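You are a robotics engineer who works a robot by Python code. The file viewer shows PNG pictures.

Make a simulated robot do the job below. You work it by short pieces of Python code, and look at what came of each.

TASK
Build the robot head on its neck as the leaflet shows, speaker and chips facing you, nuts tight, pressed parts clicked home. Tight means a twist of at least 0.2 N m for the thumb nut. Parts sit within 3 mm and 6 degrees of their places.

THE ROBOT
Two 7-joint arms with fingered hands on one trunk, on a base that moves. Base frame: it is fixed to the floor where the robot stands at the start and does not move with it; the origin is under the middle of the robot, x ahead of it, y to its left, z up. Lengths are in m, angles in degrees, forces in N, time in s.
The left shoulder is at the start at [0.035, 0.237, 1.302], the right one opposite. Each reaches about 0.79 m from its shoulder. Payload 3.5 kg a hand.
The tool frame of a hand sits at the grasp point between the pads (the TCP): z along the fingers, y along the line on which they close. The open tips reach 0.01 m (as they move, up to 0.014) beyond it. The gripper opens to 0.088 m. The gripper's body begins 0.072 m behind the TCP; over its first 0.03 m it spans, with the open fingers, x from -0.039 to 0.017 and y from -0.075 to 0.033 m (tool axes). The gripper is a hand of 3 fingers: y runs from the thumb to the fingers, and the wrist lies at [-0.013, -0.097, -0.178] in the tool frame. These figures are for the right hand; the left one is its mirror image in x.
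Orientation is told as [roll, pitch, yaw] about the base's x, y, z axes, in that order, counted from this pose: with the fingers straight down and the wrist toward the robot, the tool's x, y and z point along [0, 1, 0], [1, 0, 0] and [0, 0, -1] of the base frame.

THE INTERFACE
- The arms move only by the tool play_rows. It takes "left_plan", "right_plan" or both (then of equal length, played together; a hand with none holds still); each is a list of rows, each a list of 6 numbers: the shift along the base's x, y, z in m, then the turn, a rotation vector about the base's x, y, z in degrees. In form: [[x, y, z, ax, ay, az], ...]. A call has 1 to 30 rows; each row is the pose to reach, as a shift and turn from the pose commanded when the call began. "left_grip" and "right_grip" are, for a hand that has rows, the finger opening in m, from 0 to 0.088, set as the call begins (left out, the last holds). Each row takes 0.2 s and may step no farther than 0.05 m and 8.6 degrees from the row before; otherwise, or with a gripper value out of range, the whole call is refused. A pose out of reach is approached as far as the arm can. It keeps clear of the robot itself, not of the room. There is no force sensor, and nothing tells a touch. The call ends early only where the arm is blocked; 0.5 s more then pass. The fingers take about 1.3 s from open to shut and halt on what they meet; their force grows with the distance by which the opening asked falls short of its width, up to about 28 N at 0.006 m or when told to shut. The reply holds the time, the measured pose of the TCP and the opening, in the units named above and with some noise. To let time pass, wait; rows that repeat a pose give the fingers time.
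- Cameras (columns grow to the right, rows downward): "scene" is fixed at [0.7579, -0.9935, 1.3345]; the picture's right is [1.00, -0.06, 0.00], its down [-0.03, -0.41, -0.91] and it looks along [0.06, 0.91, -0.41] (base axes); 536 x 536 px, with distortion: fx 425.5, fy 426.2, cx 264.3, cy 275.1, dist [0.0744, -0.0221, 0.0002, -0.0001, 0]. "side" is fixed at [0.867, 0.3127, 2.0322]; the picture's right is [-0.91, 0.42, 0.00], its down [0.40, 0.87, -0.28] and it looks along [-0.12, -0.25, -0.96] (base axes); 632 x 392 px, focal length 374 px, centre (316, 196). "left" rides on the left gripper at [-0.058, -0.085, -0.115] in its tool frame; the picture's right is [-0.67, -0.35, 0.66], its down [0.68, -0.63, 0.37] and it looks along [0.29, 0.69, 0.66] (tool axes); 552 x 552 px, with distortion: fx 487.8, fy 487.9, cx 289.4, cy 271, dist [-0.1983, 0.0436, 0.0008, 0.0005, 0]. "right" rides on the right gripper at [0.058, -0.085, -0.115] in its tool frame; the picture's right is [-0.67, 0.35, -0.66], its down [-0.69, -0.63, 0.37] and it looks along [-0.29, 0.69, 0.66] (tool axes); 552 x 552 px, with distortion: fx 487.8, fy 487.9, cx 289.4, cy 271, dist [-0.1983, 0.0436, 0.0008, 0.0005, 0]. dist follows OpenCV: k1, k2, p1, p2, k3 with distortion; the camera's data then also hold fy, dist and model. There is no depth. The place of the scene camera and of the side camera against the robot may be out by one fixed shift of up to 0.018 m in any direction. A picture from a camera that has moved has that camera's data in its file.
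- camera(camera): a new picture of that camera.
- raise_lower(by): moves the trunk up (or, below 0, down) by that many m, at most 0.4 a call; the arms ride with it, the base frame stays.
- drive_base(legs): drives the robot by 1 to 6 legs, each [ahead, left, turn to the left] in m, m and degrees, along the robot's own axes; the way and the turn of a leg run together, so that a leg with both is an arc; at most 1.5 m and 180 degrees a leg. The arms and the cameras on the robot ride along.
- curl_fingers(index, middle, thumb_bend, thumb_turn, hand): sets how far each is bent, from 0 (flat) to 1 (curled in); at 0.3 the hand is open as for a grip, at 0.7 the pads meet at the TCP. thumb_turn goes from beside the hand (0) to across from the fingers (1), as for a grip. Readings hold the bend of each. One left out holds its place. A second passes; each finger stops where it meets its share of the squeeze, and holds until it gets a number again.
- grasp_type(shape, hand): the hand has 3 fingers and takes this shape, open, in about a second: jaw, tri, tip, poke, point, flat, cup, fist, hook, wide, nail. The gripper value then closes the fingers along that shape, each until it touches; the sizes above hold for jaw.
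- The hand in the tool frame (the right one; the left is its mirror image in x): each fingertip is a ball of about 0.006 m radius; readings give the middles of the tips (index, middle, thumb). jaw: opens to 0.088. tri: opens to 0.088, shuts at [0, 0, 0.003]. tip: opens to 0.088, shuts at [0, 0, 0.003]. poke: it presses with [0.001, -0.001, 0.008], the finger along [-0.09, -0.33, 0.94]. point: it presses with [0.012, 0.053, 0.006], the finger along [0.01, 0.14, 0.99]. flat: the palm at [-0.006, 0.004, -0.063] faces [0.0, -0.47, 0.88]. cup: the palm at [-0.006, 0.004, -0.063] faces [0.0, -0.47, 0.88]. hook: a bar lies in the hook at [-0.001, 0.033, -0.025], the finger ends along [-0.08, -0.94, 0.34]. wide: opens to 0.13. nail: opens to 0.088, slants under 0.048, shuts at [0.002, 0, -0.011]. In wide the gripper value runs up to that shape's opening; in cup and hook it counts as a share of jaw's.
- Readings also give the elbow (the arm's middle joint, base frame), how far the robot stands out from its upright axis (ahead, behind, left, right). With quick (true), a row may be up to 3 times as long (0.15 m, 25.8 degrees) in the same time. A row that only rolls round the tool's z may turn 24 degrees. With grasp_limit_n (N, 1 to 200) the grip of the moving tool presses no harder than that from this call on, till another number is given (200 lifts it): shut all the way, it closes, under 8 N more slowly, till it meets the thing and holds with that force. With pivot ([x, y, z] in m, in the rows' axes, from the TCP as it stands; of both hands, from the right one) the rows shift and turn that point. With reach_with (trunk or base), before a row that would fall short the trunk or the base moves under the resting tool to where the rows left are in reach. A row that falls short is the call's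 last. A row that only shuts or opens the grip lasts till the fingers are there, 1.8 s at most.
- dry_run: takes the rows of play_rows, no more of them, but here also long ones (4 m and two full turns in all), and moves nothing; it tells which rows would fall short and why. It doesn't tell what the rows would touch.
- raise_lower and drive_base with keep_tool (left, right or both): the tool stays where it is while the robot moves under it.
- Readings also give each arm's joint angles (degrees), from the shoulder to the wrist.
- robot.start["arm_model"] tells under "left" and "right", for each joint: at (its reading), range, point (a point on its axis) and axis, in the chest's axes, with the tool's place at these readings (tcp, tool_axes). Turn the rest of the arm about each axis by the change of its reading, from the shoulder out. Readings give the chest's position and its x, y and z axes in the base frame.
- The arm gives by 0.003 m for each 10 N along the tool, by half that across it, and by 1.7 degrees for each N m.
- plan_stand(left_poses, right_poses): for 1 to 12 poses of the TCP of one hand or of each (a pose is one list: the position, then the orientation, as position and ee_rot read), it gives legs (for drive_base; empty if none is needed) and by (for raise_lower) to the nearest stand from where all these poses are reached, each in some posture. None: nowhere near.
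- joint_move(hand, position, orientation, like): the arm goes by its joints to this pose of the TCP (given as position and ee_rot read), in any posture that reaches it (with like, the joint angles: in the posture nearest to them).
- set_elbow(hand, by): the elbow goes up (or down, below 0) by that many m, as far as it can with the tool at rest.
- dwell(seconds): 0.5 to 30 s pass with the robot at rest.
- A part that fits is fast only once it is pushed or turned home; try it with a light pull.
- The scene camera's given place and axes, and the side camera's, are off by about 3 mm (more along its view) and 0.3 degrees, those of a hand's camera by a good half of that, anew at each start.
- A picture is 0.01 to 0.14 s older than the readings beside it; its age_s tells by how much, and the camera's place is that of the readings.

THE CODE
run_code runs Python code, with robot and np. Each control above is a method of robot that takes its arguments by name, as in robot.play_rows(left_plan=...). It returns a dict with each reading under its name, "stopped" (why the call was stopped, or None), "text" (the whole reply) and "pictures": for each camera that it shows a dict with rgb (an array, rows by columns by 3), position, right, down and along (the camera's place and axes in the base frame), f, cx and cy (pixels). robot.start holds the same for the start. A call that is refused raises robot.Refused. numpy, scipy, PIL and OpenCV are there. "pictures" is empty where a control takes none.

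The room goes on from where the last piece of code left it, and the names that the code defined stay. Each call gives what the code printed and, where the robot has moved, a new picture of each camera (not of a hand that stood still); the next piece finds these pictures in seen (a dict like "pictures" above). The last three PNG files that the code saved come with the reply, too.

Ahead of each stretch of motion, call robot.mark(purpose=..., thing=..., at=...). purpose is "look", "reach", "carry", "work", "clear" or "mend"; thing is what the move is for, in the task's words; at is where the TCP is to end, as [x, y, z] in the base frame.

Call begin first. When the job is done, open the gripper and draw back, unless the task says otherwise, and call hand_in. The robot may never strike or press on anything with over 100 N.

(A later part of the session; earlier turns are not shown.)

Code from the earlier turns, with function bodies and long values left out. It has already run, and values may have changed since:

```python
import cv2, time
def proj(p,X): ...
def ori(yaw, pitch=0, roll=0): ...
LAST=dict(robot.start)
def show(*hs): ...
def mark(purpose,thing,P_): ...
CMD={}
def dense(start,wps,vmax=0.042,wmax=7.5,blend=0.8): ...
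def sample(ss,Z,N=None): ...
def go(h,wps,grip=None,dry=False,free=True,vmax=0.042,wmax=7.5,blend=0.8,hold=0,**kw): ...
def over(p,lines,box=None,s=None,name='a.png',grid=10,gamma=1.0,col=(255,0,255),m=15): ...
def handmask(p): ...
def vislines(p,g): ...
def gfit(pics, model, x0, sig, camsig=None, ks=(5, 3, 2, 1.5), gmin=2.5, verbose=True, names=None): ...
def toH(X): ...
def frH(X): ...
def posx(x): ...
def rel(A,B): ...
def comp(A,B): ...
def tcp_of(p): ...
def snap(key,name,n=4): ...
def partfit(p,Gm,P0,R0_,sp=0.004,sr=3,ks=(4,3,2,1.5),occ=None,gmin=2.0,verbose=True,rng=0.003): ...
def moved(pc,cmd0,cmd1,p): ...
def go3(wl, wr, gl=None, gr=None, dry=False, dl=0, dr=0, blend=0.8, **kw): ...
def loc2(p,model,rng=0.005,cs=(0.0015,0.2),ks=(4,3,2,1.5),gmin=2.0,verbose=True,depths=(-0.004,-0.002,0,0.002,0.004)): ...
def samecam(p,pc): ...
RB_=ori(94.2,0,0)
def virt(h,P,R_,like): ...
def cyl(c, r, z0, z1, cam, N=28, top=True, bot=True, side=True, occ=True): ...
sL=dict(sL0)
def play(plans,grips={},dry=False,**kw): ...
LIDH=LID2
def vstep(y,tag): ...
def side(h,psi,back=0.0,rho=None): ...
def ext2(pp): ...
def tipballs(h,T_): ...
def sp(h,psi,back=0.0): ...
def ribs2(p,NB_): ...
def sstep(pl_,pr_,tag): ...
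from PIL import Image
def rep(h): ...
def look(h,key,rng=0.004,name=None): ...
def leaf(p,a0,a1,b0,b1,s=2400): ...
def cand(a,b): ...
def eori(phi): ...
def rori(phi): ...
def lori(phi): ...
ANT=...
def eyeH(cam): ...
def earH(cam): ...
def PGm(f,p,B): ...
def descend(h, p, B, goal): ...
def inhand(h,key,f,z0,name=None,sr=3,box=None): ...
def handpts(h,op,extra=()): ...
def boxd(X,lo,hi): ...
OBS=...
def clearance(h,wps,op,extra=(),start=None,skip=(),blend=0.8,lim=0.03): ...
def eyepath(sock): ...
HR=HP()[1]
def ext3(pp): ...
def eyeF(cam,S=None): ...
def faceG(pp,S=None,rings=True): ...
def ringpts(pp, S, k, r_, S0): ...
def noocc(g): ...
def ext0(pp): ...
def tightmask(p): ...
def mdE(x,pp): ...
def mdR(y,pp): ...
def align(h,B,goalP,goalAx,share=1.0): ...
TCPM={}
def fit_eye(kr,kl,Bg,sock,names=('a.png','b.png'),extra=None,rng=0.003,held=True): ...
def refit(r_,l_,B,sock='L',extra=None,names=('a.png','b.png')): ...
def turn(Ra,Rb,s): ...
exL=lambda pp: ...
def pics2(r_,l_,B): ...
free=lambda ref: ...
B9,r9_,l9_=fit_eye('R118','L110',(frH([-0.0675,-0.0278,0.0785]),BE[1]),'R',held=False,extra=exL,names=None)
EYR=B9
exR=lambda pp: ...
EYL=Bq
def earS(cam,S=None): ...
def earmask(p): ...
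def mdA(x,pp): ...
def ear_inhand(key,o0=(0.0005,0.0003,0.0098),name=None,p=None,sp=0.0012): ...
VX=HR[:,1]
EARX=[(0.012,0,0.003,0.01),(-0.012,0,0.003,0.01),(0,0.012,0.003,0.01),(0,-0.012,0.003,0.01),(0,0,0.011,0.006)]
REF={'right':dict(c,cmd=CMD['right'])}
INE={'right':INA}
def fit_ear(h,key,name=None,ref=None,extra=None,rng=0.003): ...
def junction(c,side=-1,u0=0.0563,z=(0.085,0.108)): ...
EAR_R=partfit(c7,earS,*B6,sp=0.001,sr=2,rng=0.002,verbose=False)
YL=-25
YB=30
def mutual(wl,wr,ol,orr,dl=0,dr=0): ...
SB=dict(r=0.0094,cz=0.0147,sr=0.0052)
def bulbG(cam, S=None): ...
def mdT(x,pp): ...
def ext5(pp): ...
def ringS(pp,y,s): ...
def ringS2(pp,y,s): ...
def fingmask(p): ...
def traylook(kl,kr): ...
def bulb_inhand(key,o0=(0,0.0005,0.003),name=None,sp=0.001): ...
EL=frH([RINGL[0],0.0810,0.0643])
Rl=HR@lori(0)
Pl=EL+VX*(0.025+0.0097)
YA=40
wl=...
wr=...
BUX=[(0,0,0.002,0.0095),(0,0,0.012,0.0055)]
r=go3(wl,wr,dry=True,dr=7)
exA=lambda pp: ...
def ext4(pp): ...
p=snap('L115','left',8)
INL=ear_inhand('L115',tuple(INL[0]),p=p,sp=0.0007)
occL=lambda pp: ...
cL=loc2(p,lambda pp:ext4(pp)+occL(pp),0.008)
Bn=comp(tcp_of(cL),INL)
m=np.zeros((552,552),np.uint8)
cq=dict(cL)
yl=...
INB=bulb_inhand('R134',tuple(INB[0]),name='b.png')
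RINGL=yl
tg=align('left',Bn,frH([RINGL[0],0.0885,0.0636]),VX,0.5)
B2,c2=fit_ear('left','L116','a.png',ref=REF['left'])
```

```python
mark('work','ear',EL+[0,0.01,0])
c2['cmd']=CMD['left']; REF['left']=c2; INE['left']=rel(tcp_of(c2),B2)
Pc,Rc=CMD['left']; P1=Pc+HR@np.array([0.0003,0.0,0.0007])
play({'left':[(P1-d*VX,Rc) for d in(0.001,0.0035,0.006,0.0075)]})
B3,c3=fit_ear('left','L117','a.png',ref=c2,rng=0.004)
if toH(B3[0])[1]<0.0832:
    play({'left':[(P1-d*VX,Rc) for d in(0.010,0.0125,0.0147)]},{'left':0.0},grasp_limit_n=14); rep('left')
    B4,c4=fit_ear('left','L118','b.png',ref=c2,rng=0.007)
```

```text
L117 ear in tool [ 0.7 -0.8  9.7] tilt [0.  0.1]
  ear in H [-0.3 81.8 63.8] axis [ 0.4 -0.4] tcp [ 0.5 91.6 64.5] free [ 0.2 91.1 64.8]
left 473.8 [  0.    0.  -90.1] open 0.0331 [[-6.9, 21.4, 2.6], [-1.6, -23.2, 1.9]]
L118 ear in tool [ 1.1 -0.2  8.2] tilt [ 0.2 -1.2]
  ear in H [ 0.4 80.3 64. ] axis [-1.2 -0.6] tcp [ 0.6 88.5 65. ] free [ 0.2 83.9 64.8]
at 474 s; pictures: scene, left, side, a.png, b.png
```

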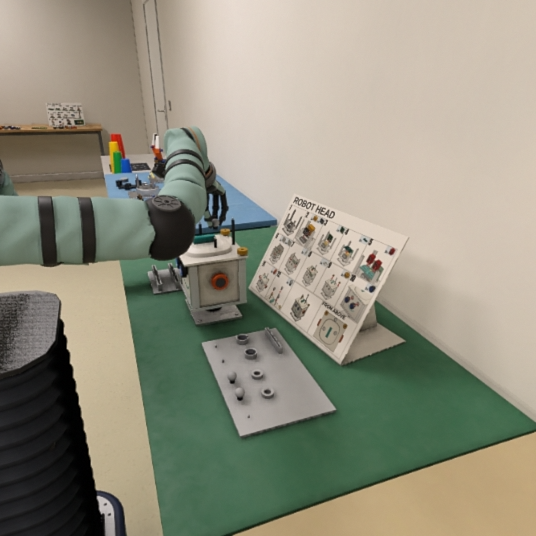

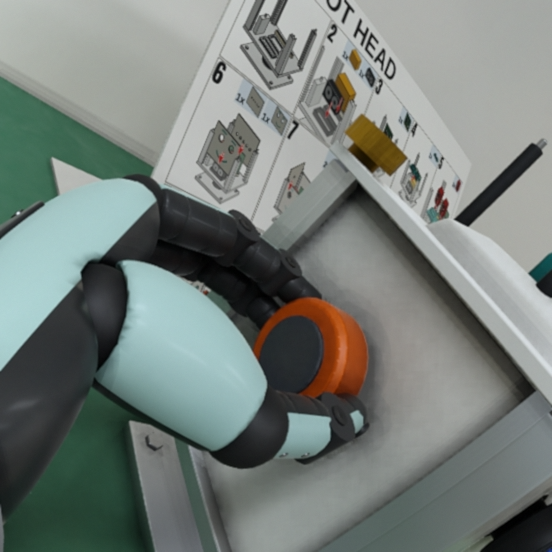

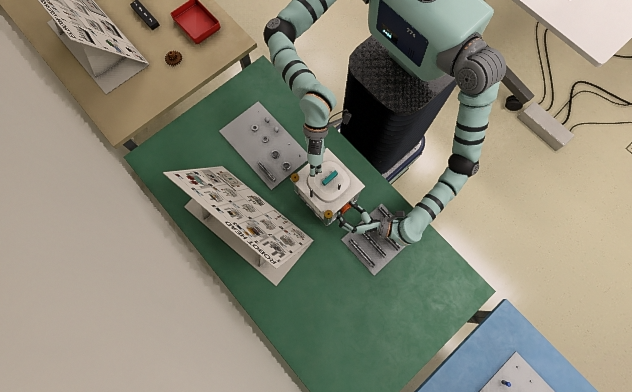

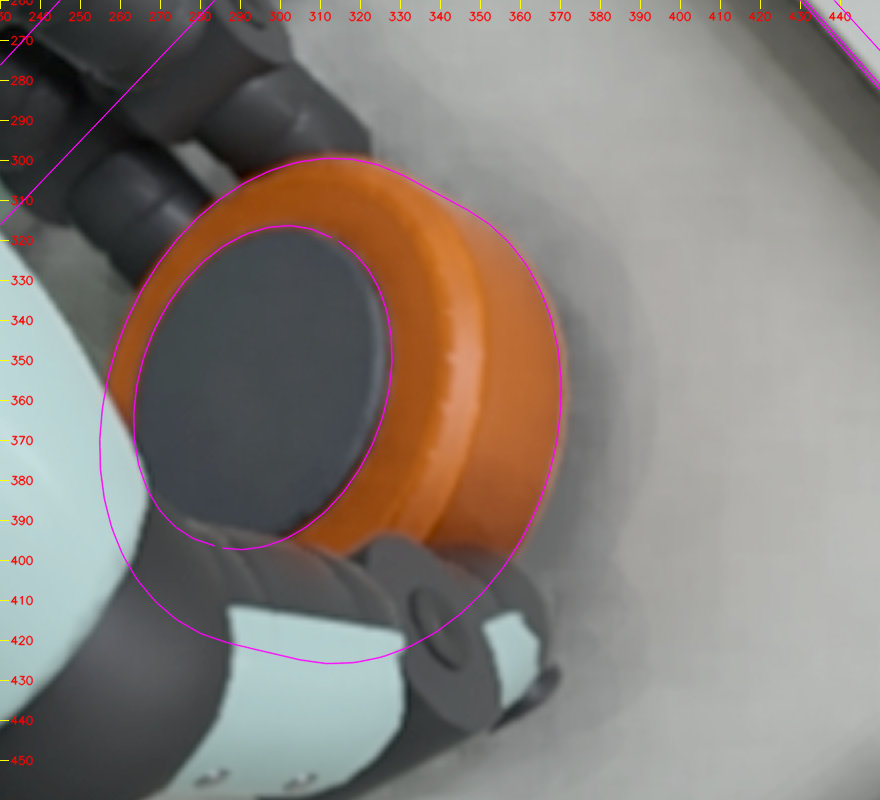

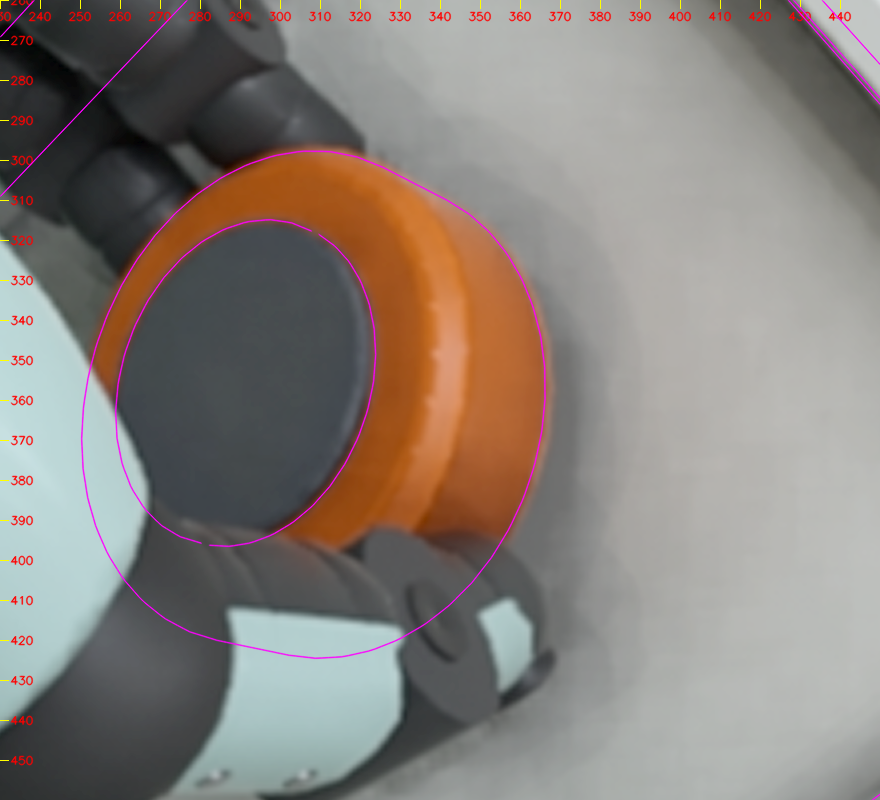

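```python
Pc,Rc=CMD['left']
play({'left':[(Pc+d*VX,Rc) for d in(0.003,0.006,0.0086)]},{'left':0.0},grasp_limit_n=9); rep('left')
B5,c5=fit_ear('left','L119','a.png',ref=c2,rng=0.004)
b=snap('R135','right',8); INB=bulb_inhand('R135',tuple(INB[0]),name='b.png'); print(LAST['right_fingertips'])
```

```text
left 474.8 [ -0.3   0.  -90. ] open 0.032 [[-6.6, 21.7, 4.0], [-1.2, -24.4, 1.8]]
L119 ear in tool [ 0.8 -0.9  9.3] tilt [ 0.3 -1.1]
  ear in H [-0.4 82.1 64.2] axis [-0.9 -0.7] tcp [ 0.5 91.4 65. ] free [ 0.2 92.5 64.8]
R135 bulb in tool [-2.  -0.   0.8] tilt [-1.8 -0.3]
[[0.0074, 0.0085, 0.0032], [-0.0079, 0.0121, 0.0023], [0.0009, -0.0128, 0.002]]
at 475 s; pictures: scene, side, a.png, b.png
```

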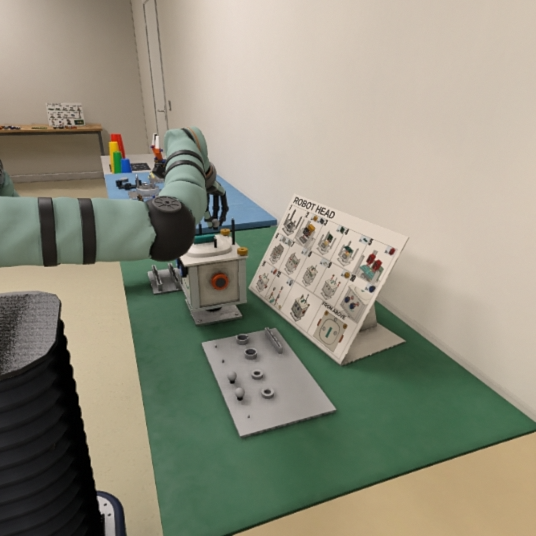

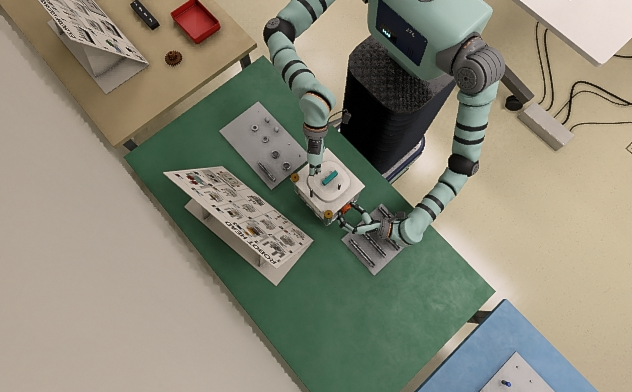

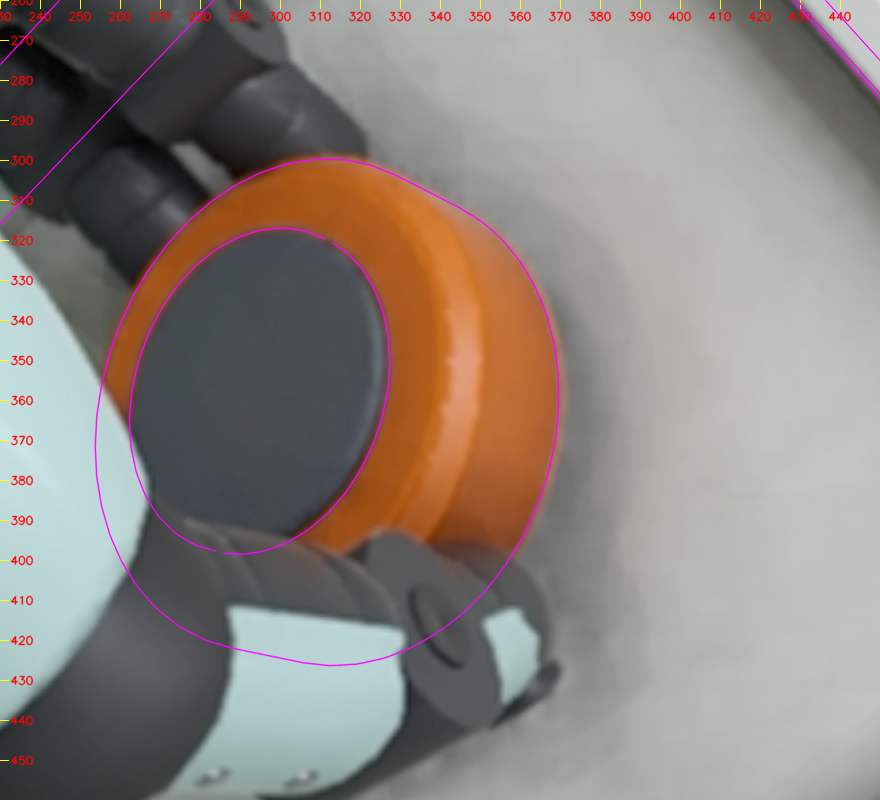

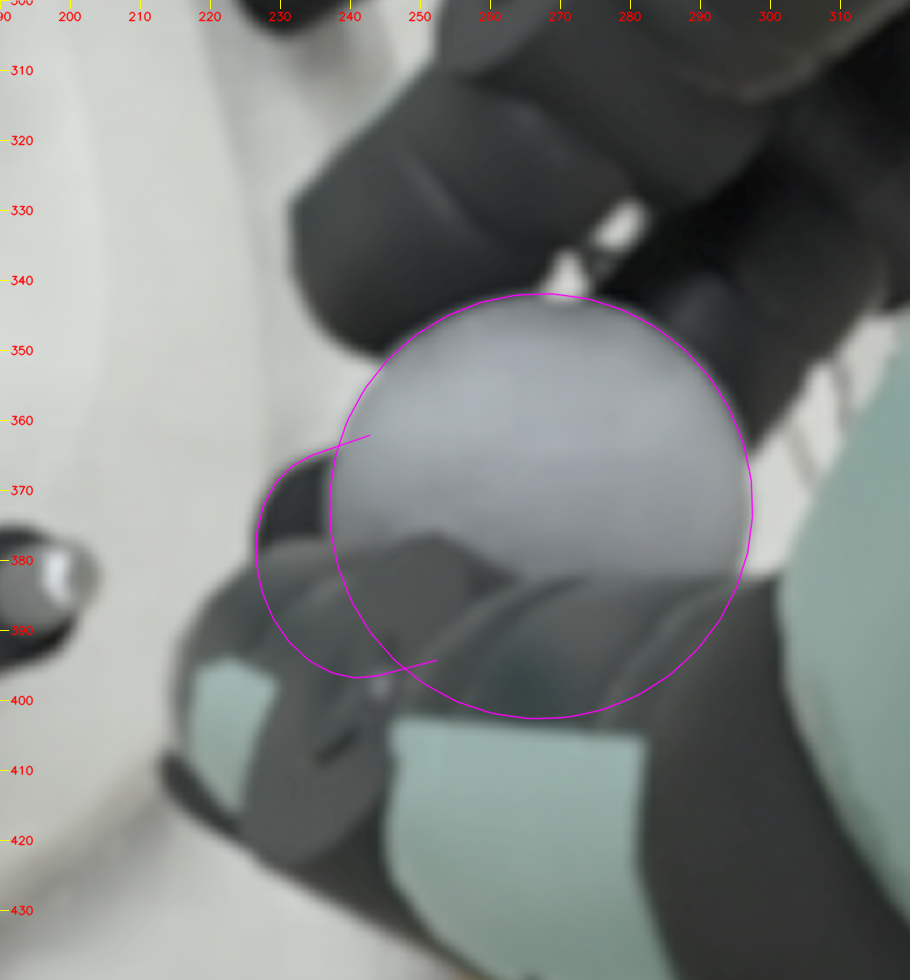

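```python
Pc,Rc=CMD['left']
play({'left':[(Pc+0.0008*VX,Rc)]})
B6,c6=fit_ear('left','L120','a.png',ref=c2,rng=0.004)
for cc_,nm_ in((c2,'rest0'),(c3,'entered'),(c4,'push'),(c5,'pull1'),(c6,'pull2')):
    vs,g=junction(cc_,1); g=g/g[90:105].mean(); print(nm_,g[[0,8,16,24,32,40]].round(2))
for P_,yw,rl in(((0.60,-0.02,0.99),-10,-80),((0.58,-0.03,0.985),-5,-85),((0.66,-0.02,0.985),-20,-85),((0.70,-0.03,0.985),-25,-85),((0.61,-0.04,0.985),0,-85)):
    pv=virt('left',np.array(P_),ori(yw,0,rl),c6); print(P_,yw,rl,pv['position'].round(3),proj(pv,np.array([ANT[k] for k in('a2','a1','tall')]+[EL])).round().tolist())
```

```text
L120 ear in tool [ 0.6 -0.7  9.3] tilt [ 0.3 -1.2]
  ear in H [-0.2 81.9 64.2] axis [-1.  -0.6] tcp [ 0.5 91.3 64.7] free [ 0.2 93.3 64.8]
rest0 [0.41 0.38 0.44 0.49 0.52 0.55]
entered [0.41 0.36 0.39 0.47 0.5  0.53]
push [0.43 0.37 0.39 0.46 0.49 0.52]
pull1 [0.68 0.65 0.56 0.45 0.48 0.51]
pull2 [0.66 0.64 0.56 0.46 0.48 0.51]
(0.6, -0.02, 0.99) -10 -80 [0.531 0.096 1.068] [[466.0, 283.0], [446.0, 270.0], [415.0, 189.0], [275.0, 386.0]]
(0.58, -0.03, 0.985) -5 -85 [0.501 0.086 1.054] [[451.0, 293.0], [428.0, 265.0], [406.0, 196.0], [250.0, 369.0]]
(0.66, -0.02, 0.985) -20 -85 [0.614 0.112 1.054] [[474.0, 319.0], [486.0, 327.0], [431.0, 223.0], [300.0, 452.0]]
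(0.7, -0.03, 0.985) -25 -85 [0.666 0.106 1.054] [[495.0, 343.0], [523.0, 370.0], [455.0, 248.0], [331.0, 507.0]]
(0.61, -0.04, 0.985) 0 -85 [0.521 0.069 1.054] [[489.0, 340.0], [466.0, 313.0], [443.0, 233.0], [266.0, 419.0]]
at 475 s; pictures: scene, side, a.png
```

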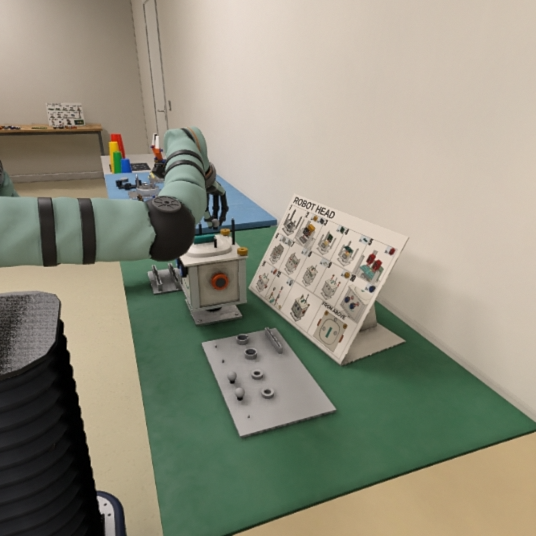

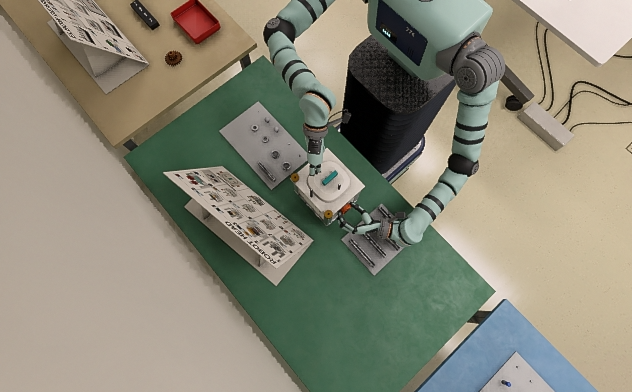

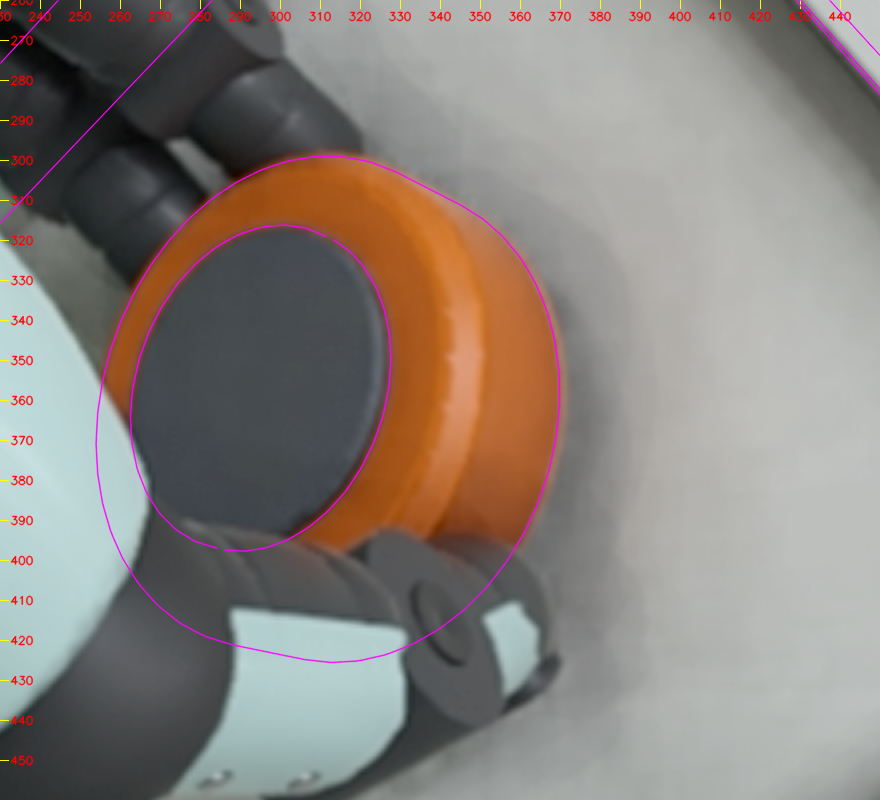

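```python
VLB=(np.array([0.585,-0.045,0.965]),ori(-12,0,-90))
pv=virt('left',*VLB,c6); print(pv['position'].round(3),proj(pv,np.array([ANT[k] for k in('a2','a1','tall')]+[ANT['tall']+[0,0,0.03],ANT['a1']+[0,0,0.03],EL])).round().tolist())
mark('clear','ear',VLB[0])
Pc,Rc=CMD['left']
OBS['earL']=((0.635,-0.11,0.881),(0.677,-0.093,0.923))
ps=[(Pc-0.002*VX,Rc)]*3+sample(*dense((Pc-0.002*VX,Rc),[(Pc+0.032*VX,Rc,0.014),(*VLB,0.035)],0.042,7.5,0.6))
clearance('left',[(Pc+0.032*VX,Rc,0.014),(*VLB,0.035)],0.05,start=(Pc+0.02*VX,Rc),blend=0.6)
r=play({'left':ps},{'left':0.050},dry=True); assert 'every row' in r['text'],r['text']
play({'left':ps},{'left':0.050}); show('left')
pl=snap('L121','left',8); pr=snap('R136','right',8); pr['hm']=earmask(pr)|fingmask(pr)
EAR_L=B6
def ext6(pp): return ext4(pp)+PGm(earS,pp,EAR_L)+PGm(earS,pp,EAR_R)
lv=loc2(pl,ext6,0.008); rv=loc2(pr,lambda pp:ext6(pp)+PGm(bulbG,pp,comp(tcp_of(pr),INB)).only_occ(),0.008)
Bn=comp(tcp_of(rv),INB)
over(lv,vislines(lv,ext6(lv)+PGm(bulbG,lv,Bn)),box=(200,100,552,480),name='a.png',gamma=0.7,grid=20)
over(rv,vislines(rv,ext6(rv)+PGm(bulbG,rv,Bn)),box=(0,100,330,552),name='b.png',gamma=0.7,grid=20)
```

```text
[0.522 0.085 1.024] [[427.0, 264.0], [418.0, 231.0], [386.0, 161.0], [418.0, 129.0], [459.0, 191.0], [225.0, 339.0]]
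left clearance {'head': (0.02, 2, 0.0), 'earL': (0.009, 2, 0.0)}
every row is in reach
left fingertips at the last pose, as now bent (base frame): [[0.595, 0.122, 0.972], [0.596, 0.122, 0.958], [0.55, 0.119, 0.966]]
left [ 0.5836 -0.044   0.9641] ypr [-11.9  -0.1 -89.7] open 0.0495 q [12.6, 41.5, 9.6, 83.2, 153.3, -87.6, 32.0] elb [0.243 0.087 0.947]
t 477.9 base [ 0.1345 -0.3518] 0.9 chest [ 0.1455 -0.3523  1.1684]
left cam shift [ 0.5 -1.4 -0.8] in tool [0.8 0.8 1.3] rot [-0.    0.12 -0.03] score 0.92
right cam shift [ 1.1 -0.   0.1] in tool [-0.7  0.8 -0.1] rot [-0.56  0.13  0.  ] score 0.92
at 478 s; pictures: scene, left, side, a.png, b.png
```

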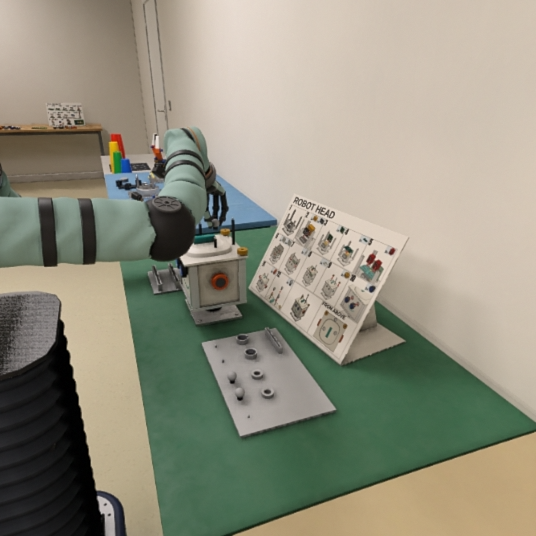

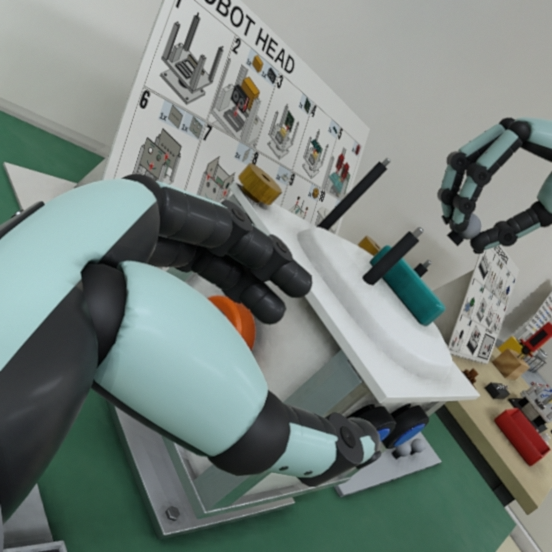

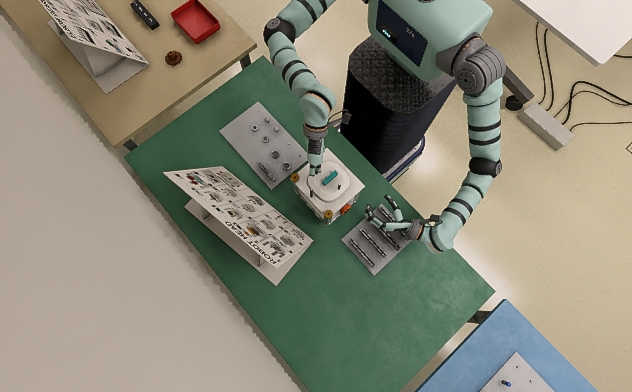

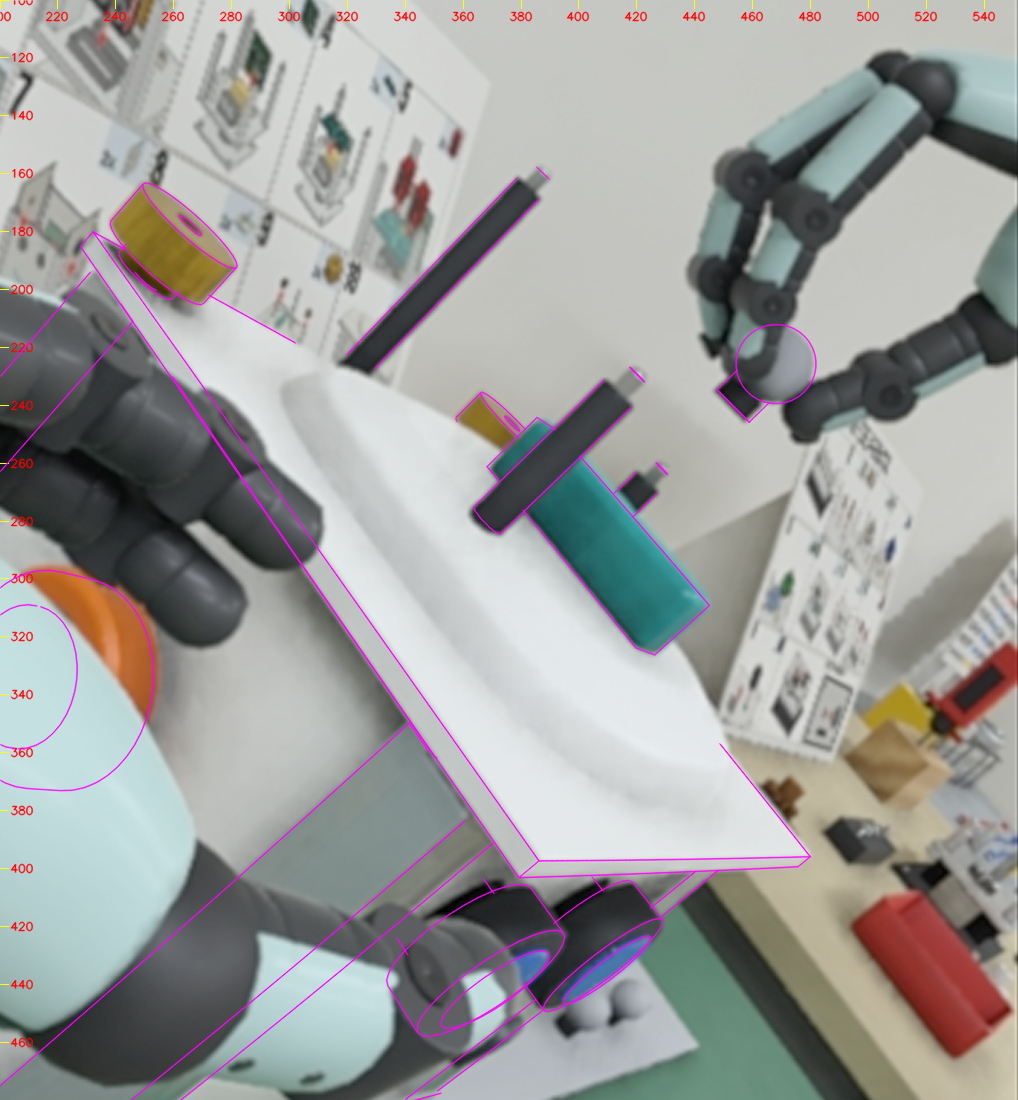

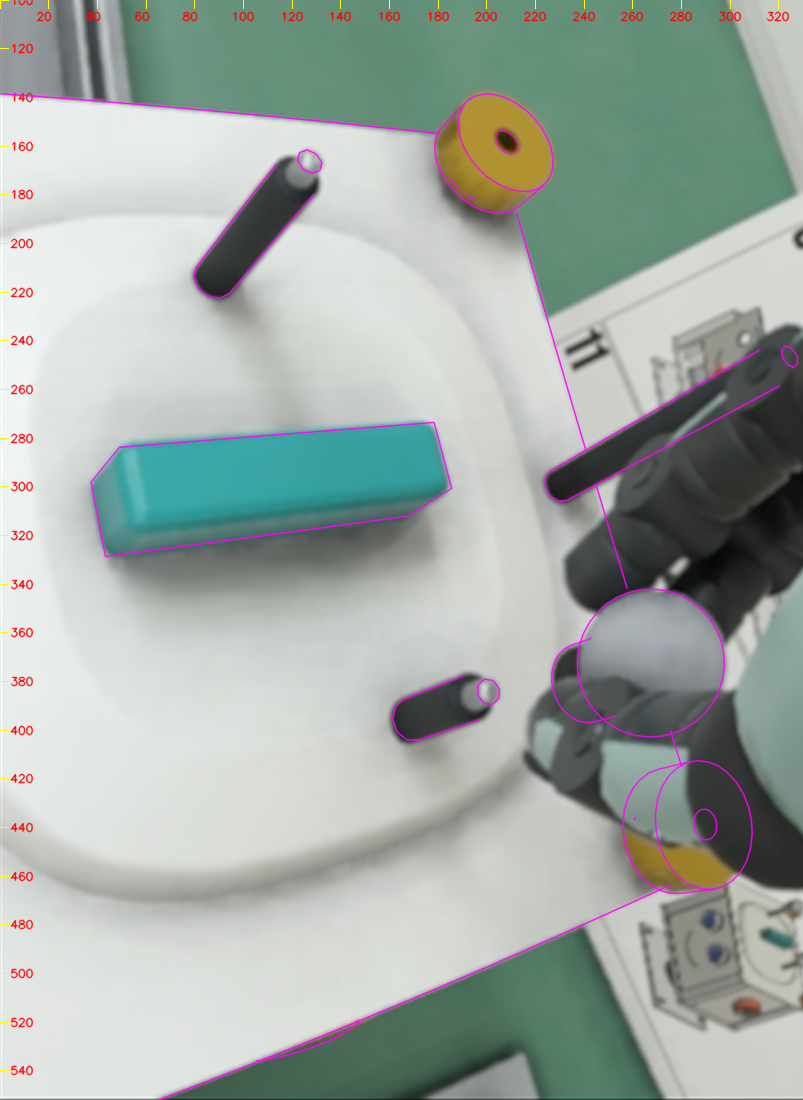

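```python
RODS={k:LIDH[0]+LIDH[1]@np.array(v) for k,v in(('tall',(sL['atx'],0,sL['ath'])),('a1',(sL['a1x'],sL['a1y'],sL['a1h'])),('a2',(sL['a2x'],sL['a2y'],sL['a2h'])))}
def rfing(l_,T_,tp,C_):
    m=np.zeros((552,552),np.uint8)
    for i,(dx,dy) in enumerate(((0.001,0.022),(-0.003,0.02),(0,-0.02))):
        for s in np.linspace(0,1,14):
            X=T_[0]+T_[1]@(tp[i]+s*np.array([dx,dy,-0.035])); q=proj(l_,X[None])[0]; d=np.linalg.norm(X-l_['position'])
            if d<np.linalg.norm(C_-l_['position'])+0.004: cv2.circle(m,(int(q[0]),int(q[1])),int(0.0075*488/d),1,-1)
    return m>0
def rodG(pp,P_): return (cyl((0,0),0.0036,-0.008,0,pp['position']-P_,bot=False,N=16)+cyl((0,0),0.002,0,0.0045,pp['position']-P_,bot=False,N=12)).tf(P_,np.eye(3))
BULBS={}
def stat_b(pp):
    g=ext6(pp)
    for B in BULBS.values(): g=g+PGm(bulbG,pp,B)
    return g
def fit_bulb(kr,kl,k,rng=0.003,held=True,Bg=None,ref=None,first=False):
    global RB_,LB_,INB
    pr=snap(kr,'right',8); pl=snap(kl,'left',8); pr['hm']=earmask(pr)|(tightf(pr) if held else fingmask(pr))
    r_=pr if first else moved(RB_,RB_['cmd'],CMD['right'],pr); l_=samecam(pl,LB_)
    B0_=comp(tcp_of(r_),INB) if held else Bg
    r_=loc2(r_,lambda pp:stat_b(pp)+PGm(bulbG,pp,B0_).only_occ(),rng,verbose=False)
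    B0_=comp(tcp_of(r_),INB) if held else Bg
    l_['hm']=handmask(l_)|rfing(l_,tcp_of(r_),pr['tips'],B0_[0]); l_=loc2(l_,lambda pp:stat_b(pp)+PGm(bulbG,pp,B0_).only_occ(),0.003,verbose=False)
    B0_=partfit(r_,bulbG,*B0_,sp=0.0007,sr=1.0,rng=0.003,ks=(3,2,1.5),verbose=False,gmin=1.2)
    def md(x,p): return stat_b(p)+PGm(bulbG,p,(B0_[0]+x[:3],posx(x)[1]@B0_[1]))
    x,(r_,l_)=gfit([r_,l_],md,np.zeros(6),[0.0015]*3+[3]*3,camsig=[(0.0008,0.1)]*2,ks=(4,3,2,1.5,1.5),gmin=1.3,verbose=False); B=(B0_[0]+x[:3],posx(x)[1]@B0_[1])
    TCPM['right']=tcp_of(r_); o=rel(tcp_of(r_),B); r_['cmd']=CMD['right']
    if held: INB=o
    mouth=B[0]-B[1][:,2]*SB['cz']
    fr=((tcp_of(ref)[0]+CMD['right'][0]-ref['cmd'][0]-RODS[k])*1000).round(1) if ref else ''
    print('centre',((B[0]-RODS[k])*1000).round(1),'mouth',((mouth-RODS[k])*1000).round(1),'tilt',np.degrees(B[1][:2,2]).round(1),'in tool',(o[0]*1000).round(1),'tcp',((tcp_of(r_)[0]-RODS[k])*1000).round(1),'free',fr)
    g=lambda p:vislines(p,stat_b(p)+PGm(bulbG,p,B))
    q=proj(l_,(0.5*(RODS[k]+B[0]))[None])[0].round().astype(int)
    a=over(r_,g(r_),box=(170,305,320,425),s=4.5,name=None,gamma=0.7); b=over(l_,g(l_),box=(q[0]-45,q[1]-45,q[0]+45,q[1]+45),s=6,name=None,gamma=0.7)
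    Image.fromarray(np.hstack([a,b])).save('a.png'); RB_=r_; LB_=l_
    return B,r_,l_
def tightf(p):
    m=np.zeros((552,552),np.uint8); cv2.fillPoly(m,[np.array([(226,335),(228,300),(262,255),(325,215),(405,185),(345,305),(305,345),(275,333),(245,338)],np.int32)],1); return m>0
LB_=lv; RB_=dict(rv,cmd=CMD['right'])
# the rods' tops, once
rv['hm']=earmask(rv)|fingmask(rv)
for k in('a2','a1'):
    y,_=gfit([rv,lv],lambda y,pp:rodG(pp,RODS[k]+y),np.zeros(3),[0.0007]*3,ks=(2,1.5,1.5),gmin=2,verbose=False); print(k,(y*1000).round(2))
B1,r1,l1=fit_bulb('R137','L122','a2')
```

```text
a2 [0.01 0.06 0.45]
a1 [-0.   -0.1   0.34]
centre [ 1.5 -3.5 41.2] mouth [ 1.2 -3.4 27. ] tilt [ 1.  -0.7] in tool [-2.6  0.7  1.4] tcp [-0.7 -1.9 42.5] free
at 478 s; pictures: a.png
```

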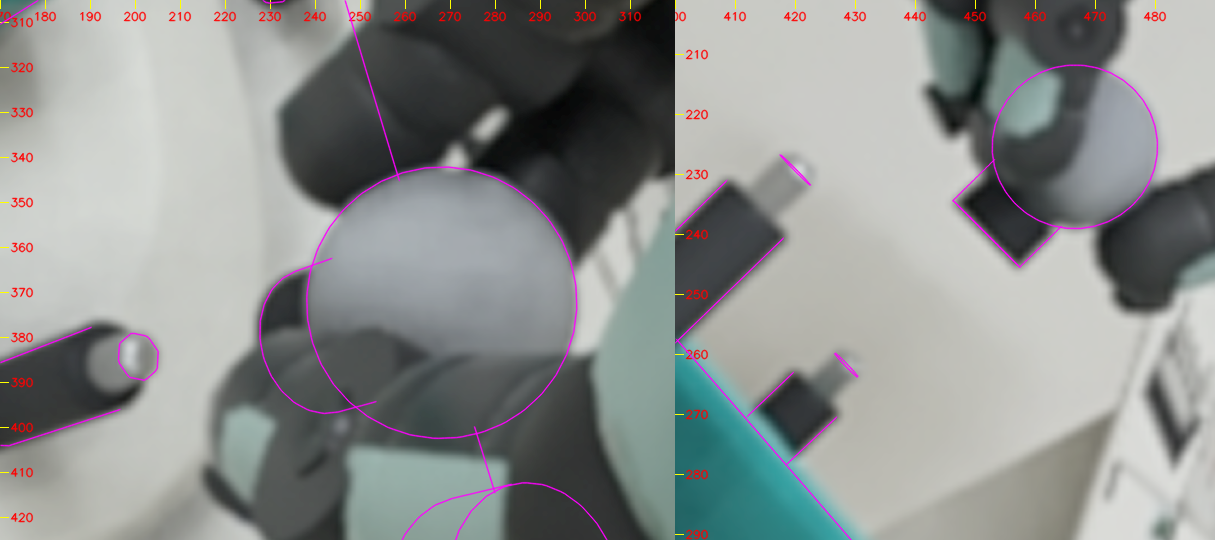

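```python
for k in RODS: RODS[k]=RODS[k]+[0,0,0.0004]
def mouth(B): return B[0]-B[1][:,2]*SB['cz']
mark('carry','bulb',RODS['a2']+[0,0,0.0155])
tg=CMD['right'][0]+RODS['a2']+[0,0,0.0075]-mouth(B1)
go('right',[(tg,CMD['right'][1],0.009)],free=False)
B2,r2,l2=fit_bulb('R138','L123','a2',ref=r1)
```

```text
right 4 rows; at [ 0.6597 -0.2273  1.0158] ypr [40.  0.  0.] err mm [-0.6  0.1  1.2] open 0.014 t 479.2
centre [ 2.5 -0.1 22.1] mouth [2.1 0.2 7.9] tilt [ 1.7 -1.3] in tool [-2.8  0.9  1.1] tcp [ 0.1  1.5 23.1] free [-1.9  1.4 23.1]
at 479 s; pictures: scene, right, side, a.png
```

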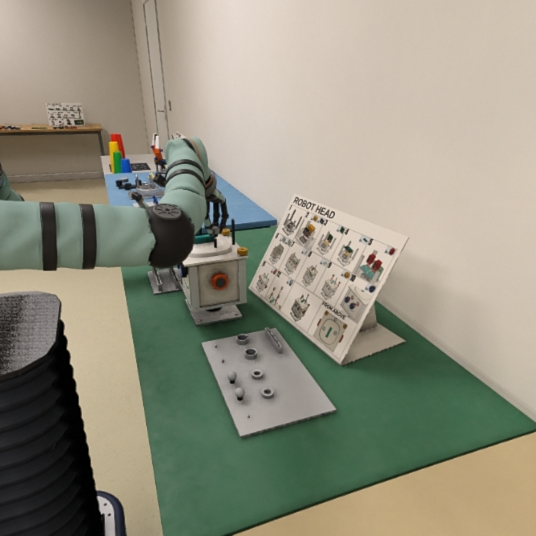

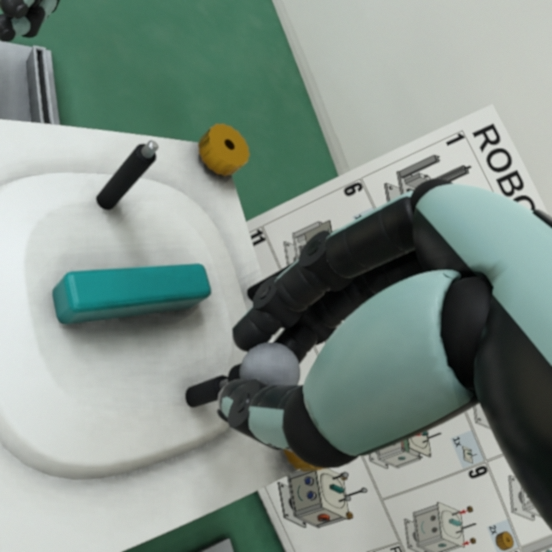

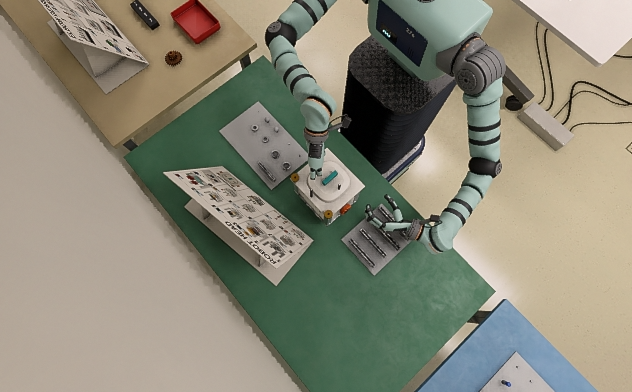

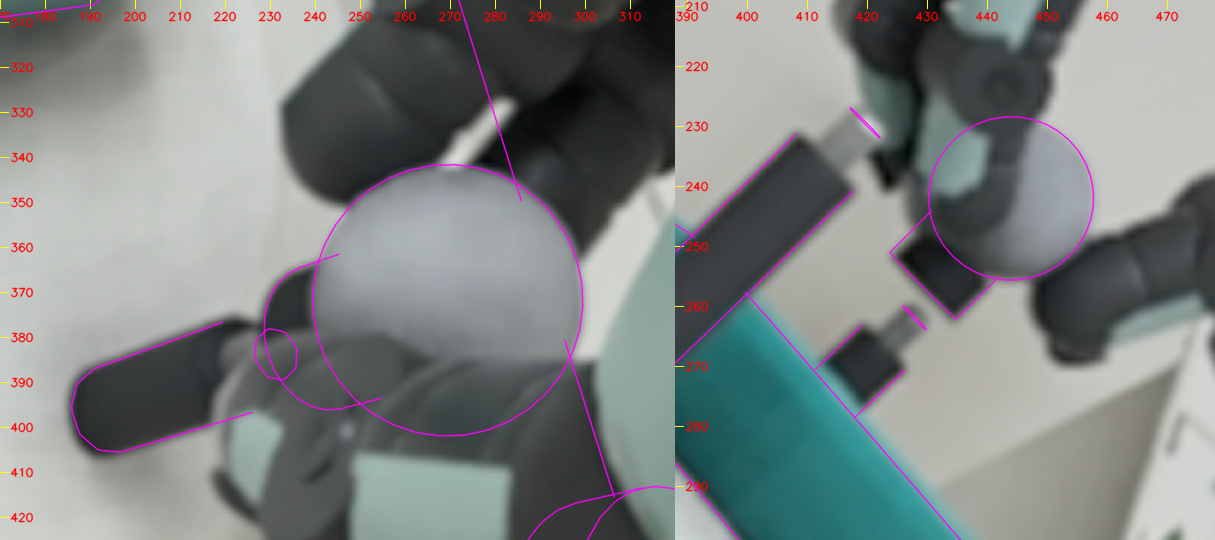

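```python
tg=CMD['right'][0]+RODS['a2']+[0,0,0.0062]-mouth(B2)
play({'right':[(tg,CMD['right'][1])]})
B3,r3_,l3_=fit_bulb('R139','L124','a2',ref=r2)
```

```text
centre [-0.2 -1.1 20.8] mouth [-0.8 -0.9  6.7] tilt [ 2.5 -1. ] in tool [-2.9  1.1  1. ] tcp [-2.8  0.4 21.8] free [-2.1  1.3 21.4]
at 480 s; pictures: scene, side, a.png
```

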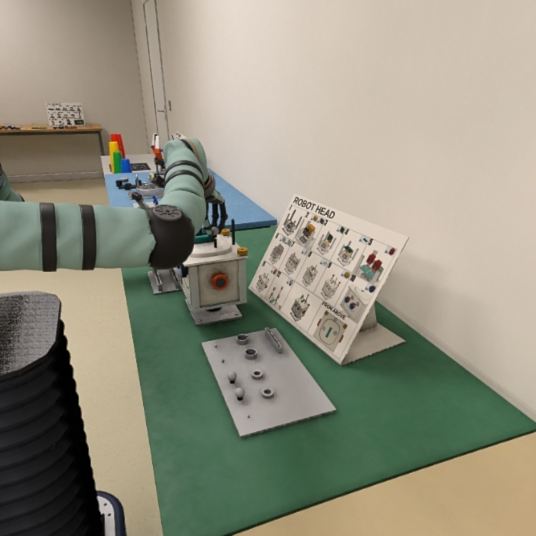

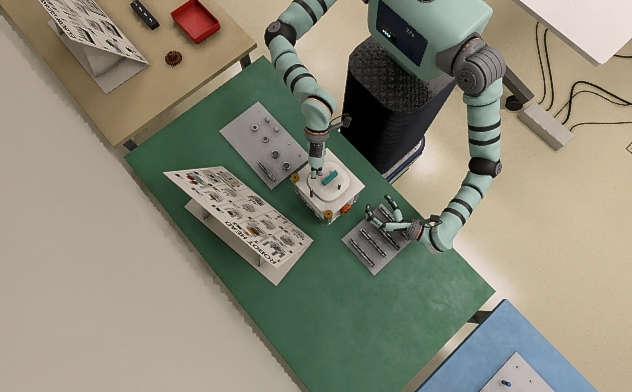

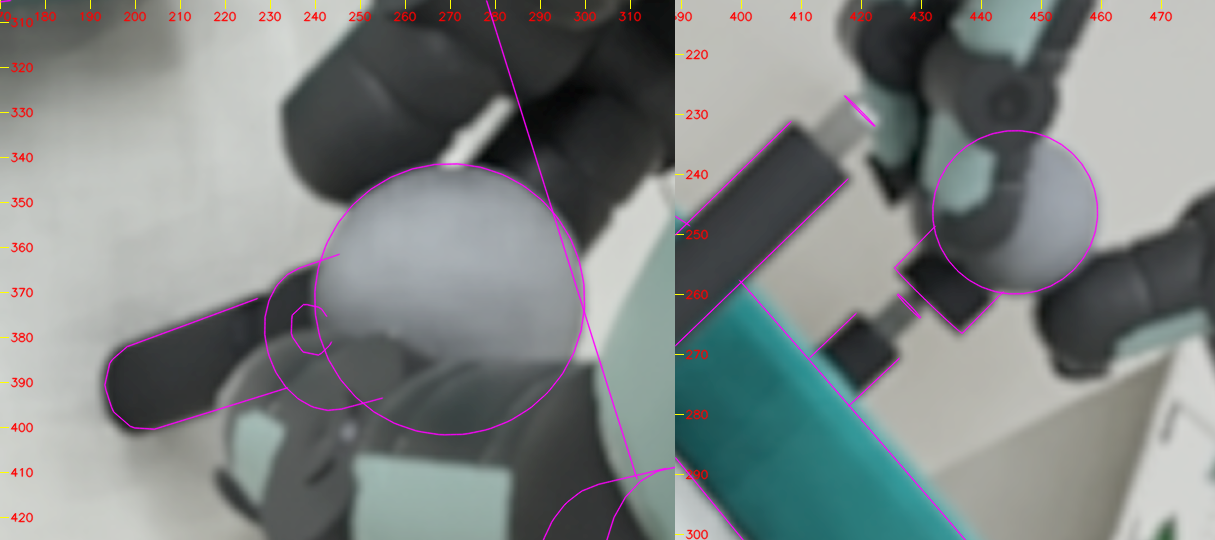

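```python
mark('work','bulb',RODS['a2']+[0,0,0.0155])
Pc,Rc=CMD['right']; P1=Pc+[0.0005,0.0008,0]
play({'right':[(P1+[0,0,-d],Rc) for d in(0.0005,0.002,0.004)]})
B4,r4_,l4_=fit_bulb('R140','L125','a2',ref=r3_)
```

```text
centre [ 0.4  0.2 16.4] mouth [0.  0.3 2.2] tilt [ 1.6 -0.5] in tool [-2.8  1.   0.8] tcp [-2.1  1.7 17.1] free [-2.3  1.2 17.8]
at 481 s; pictures: scene, right, side, a.png
```

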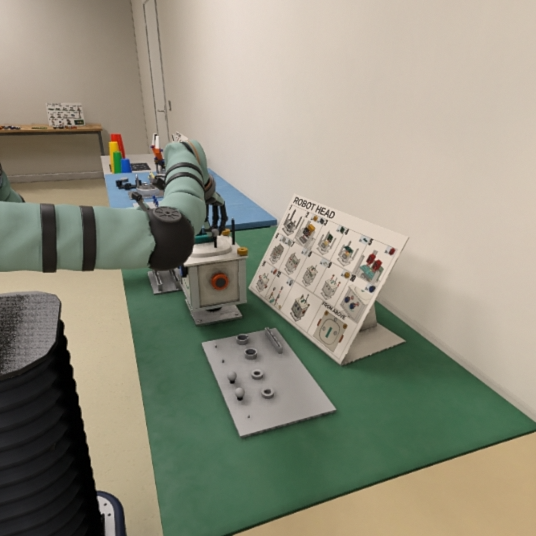

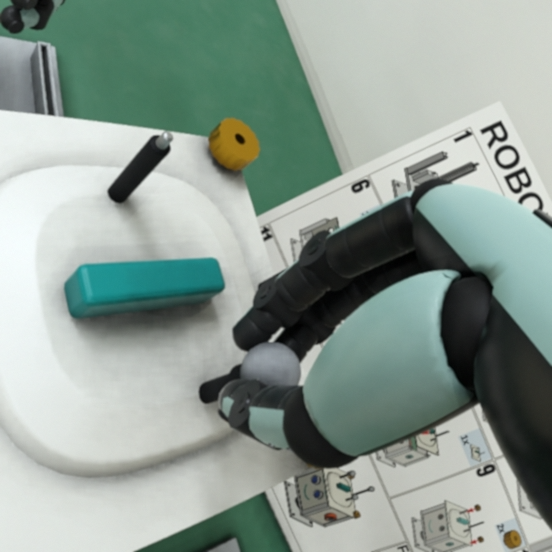

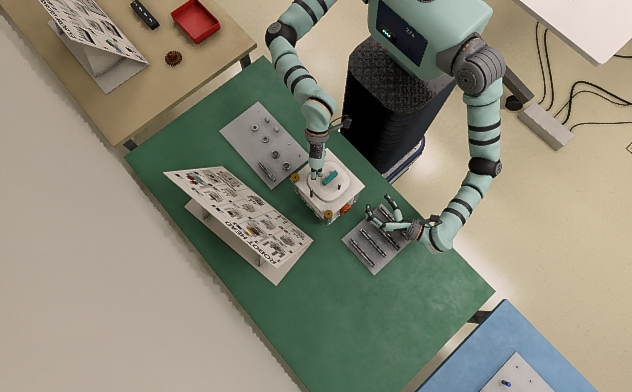

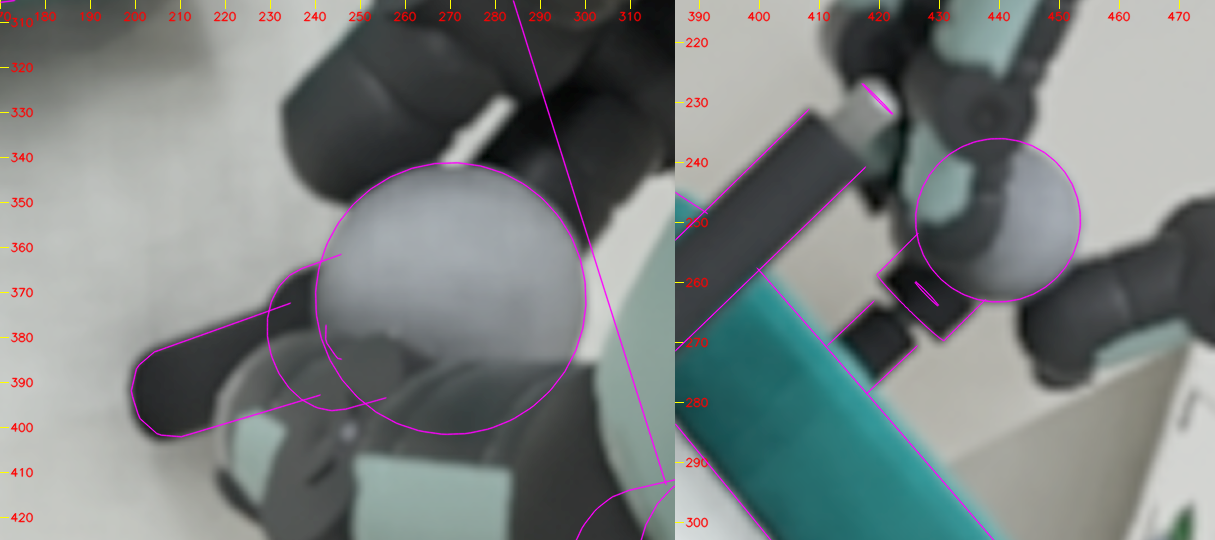

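```python
Pc,Rc=CMD['right']
play({'right':[(Pc+[0,0,-d],Rc) for d in(0.002,0.0045,0.0065)]},{'right':0.0},grasp_limit_n=11)
print(LAST['right_opening'],(np.array(LAST['right_fingertips'])*1000).round(1).tolist())
B5,r5_,l5_=fit_bulb('R141','L126','a2',ref=r4_,rng=0.005)
```

```text
0.0129 [[6.3, 6.0, 2.2], [-7.4, 9.8, 2.2], [-0.7, -10.5, 0.9]]
centre [ 0.4  0.6 15.2] mouth [0.4 0.2 1. ] tilt [-0.1  1.7] in tool [-3.1  1.6 -4.1] tcp [-2.8  2.  11.1] free [-2.1  1.7 10.6]
at 482 s; pictures: scene, right, side, a.png
```

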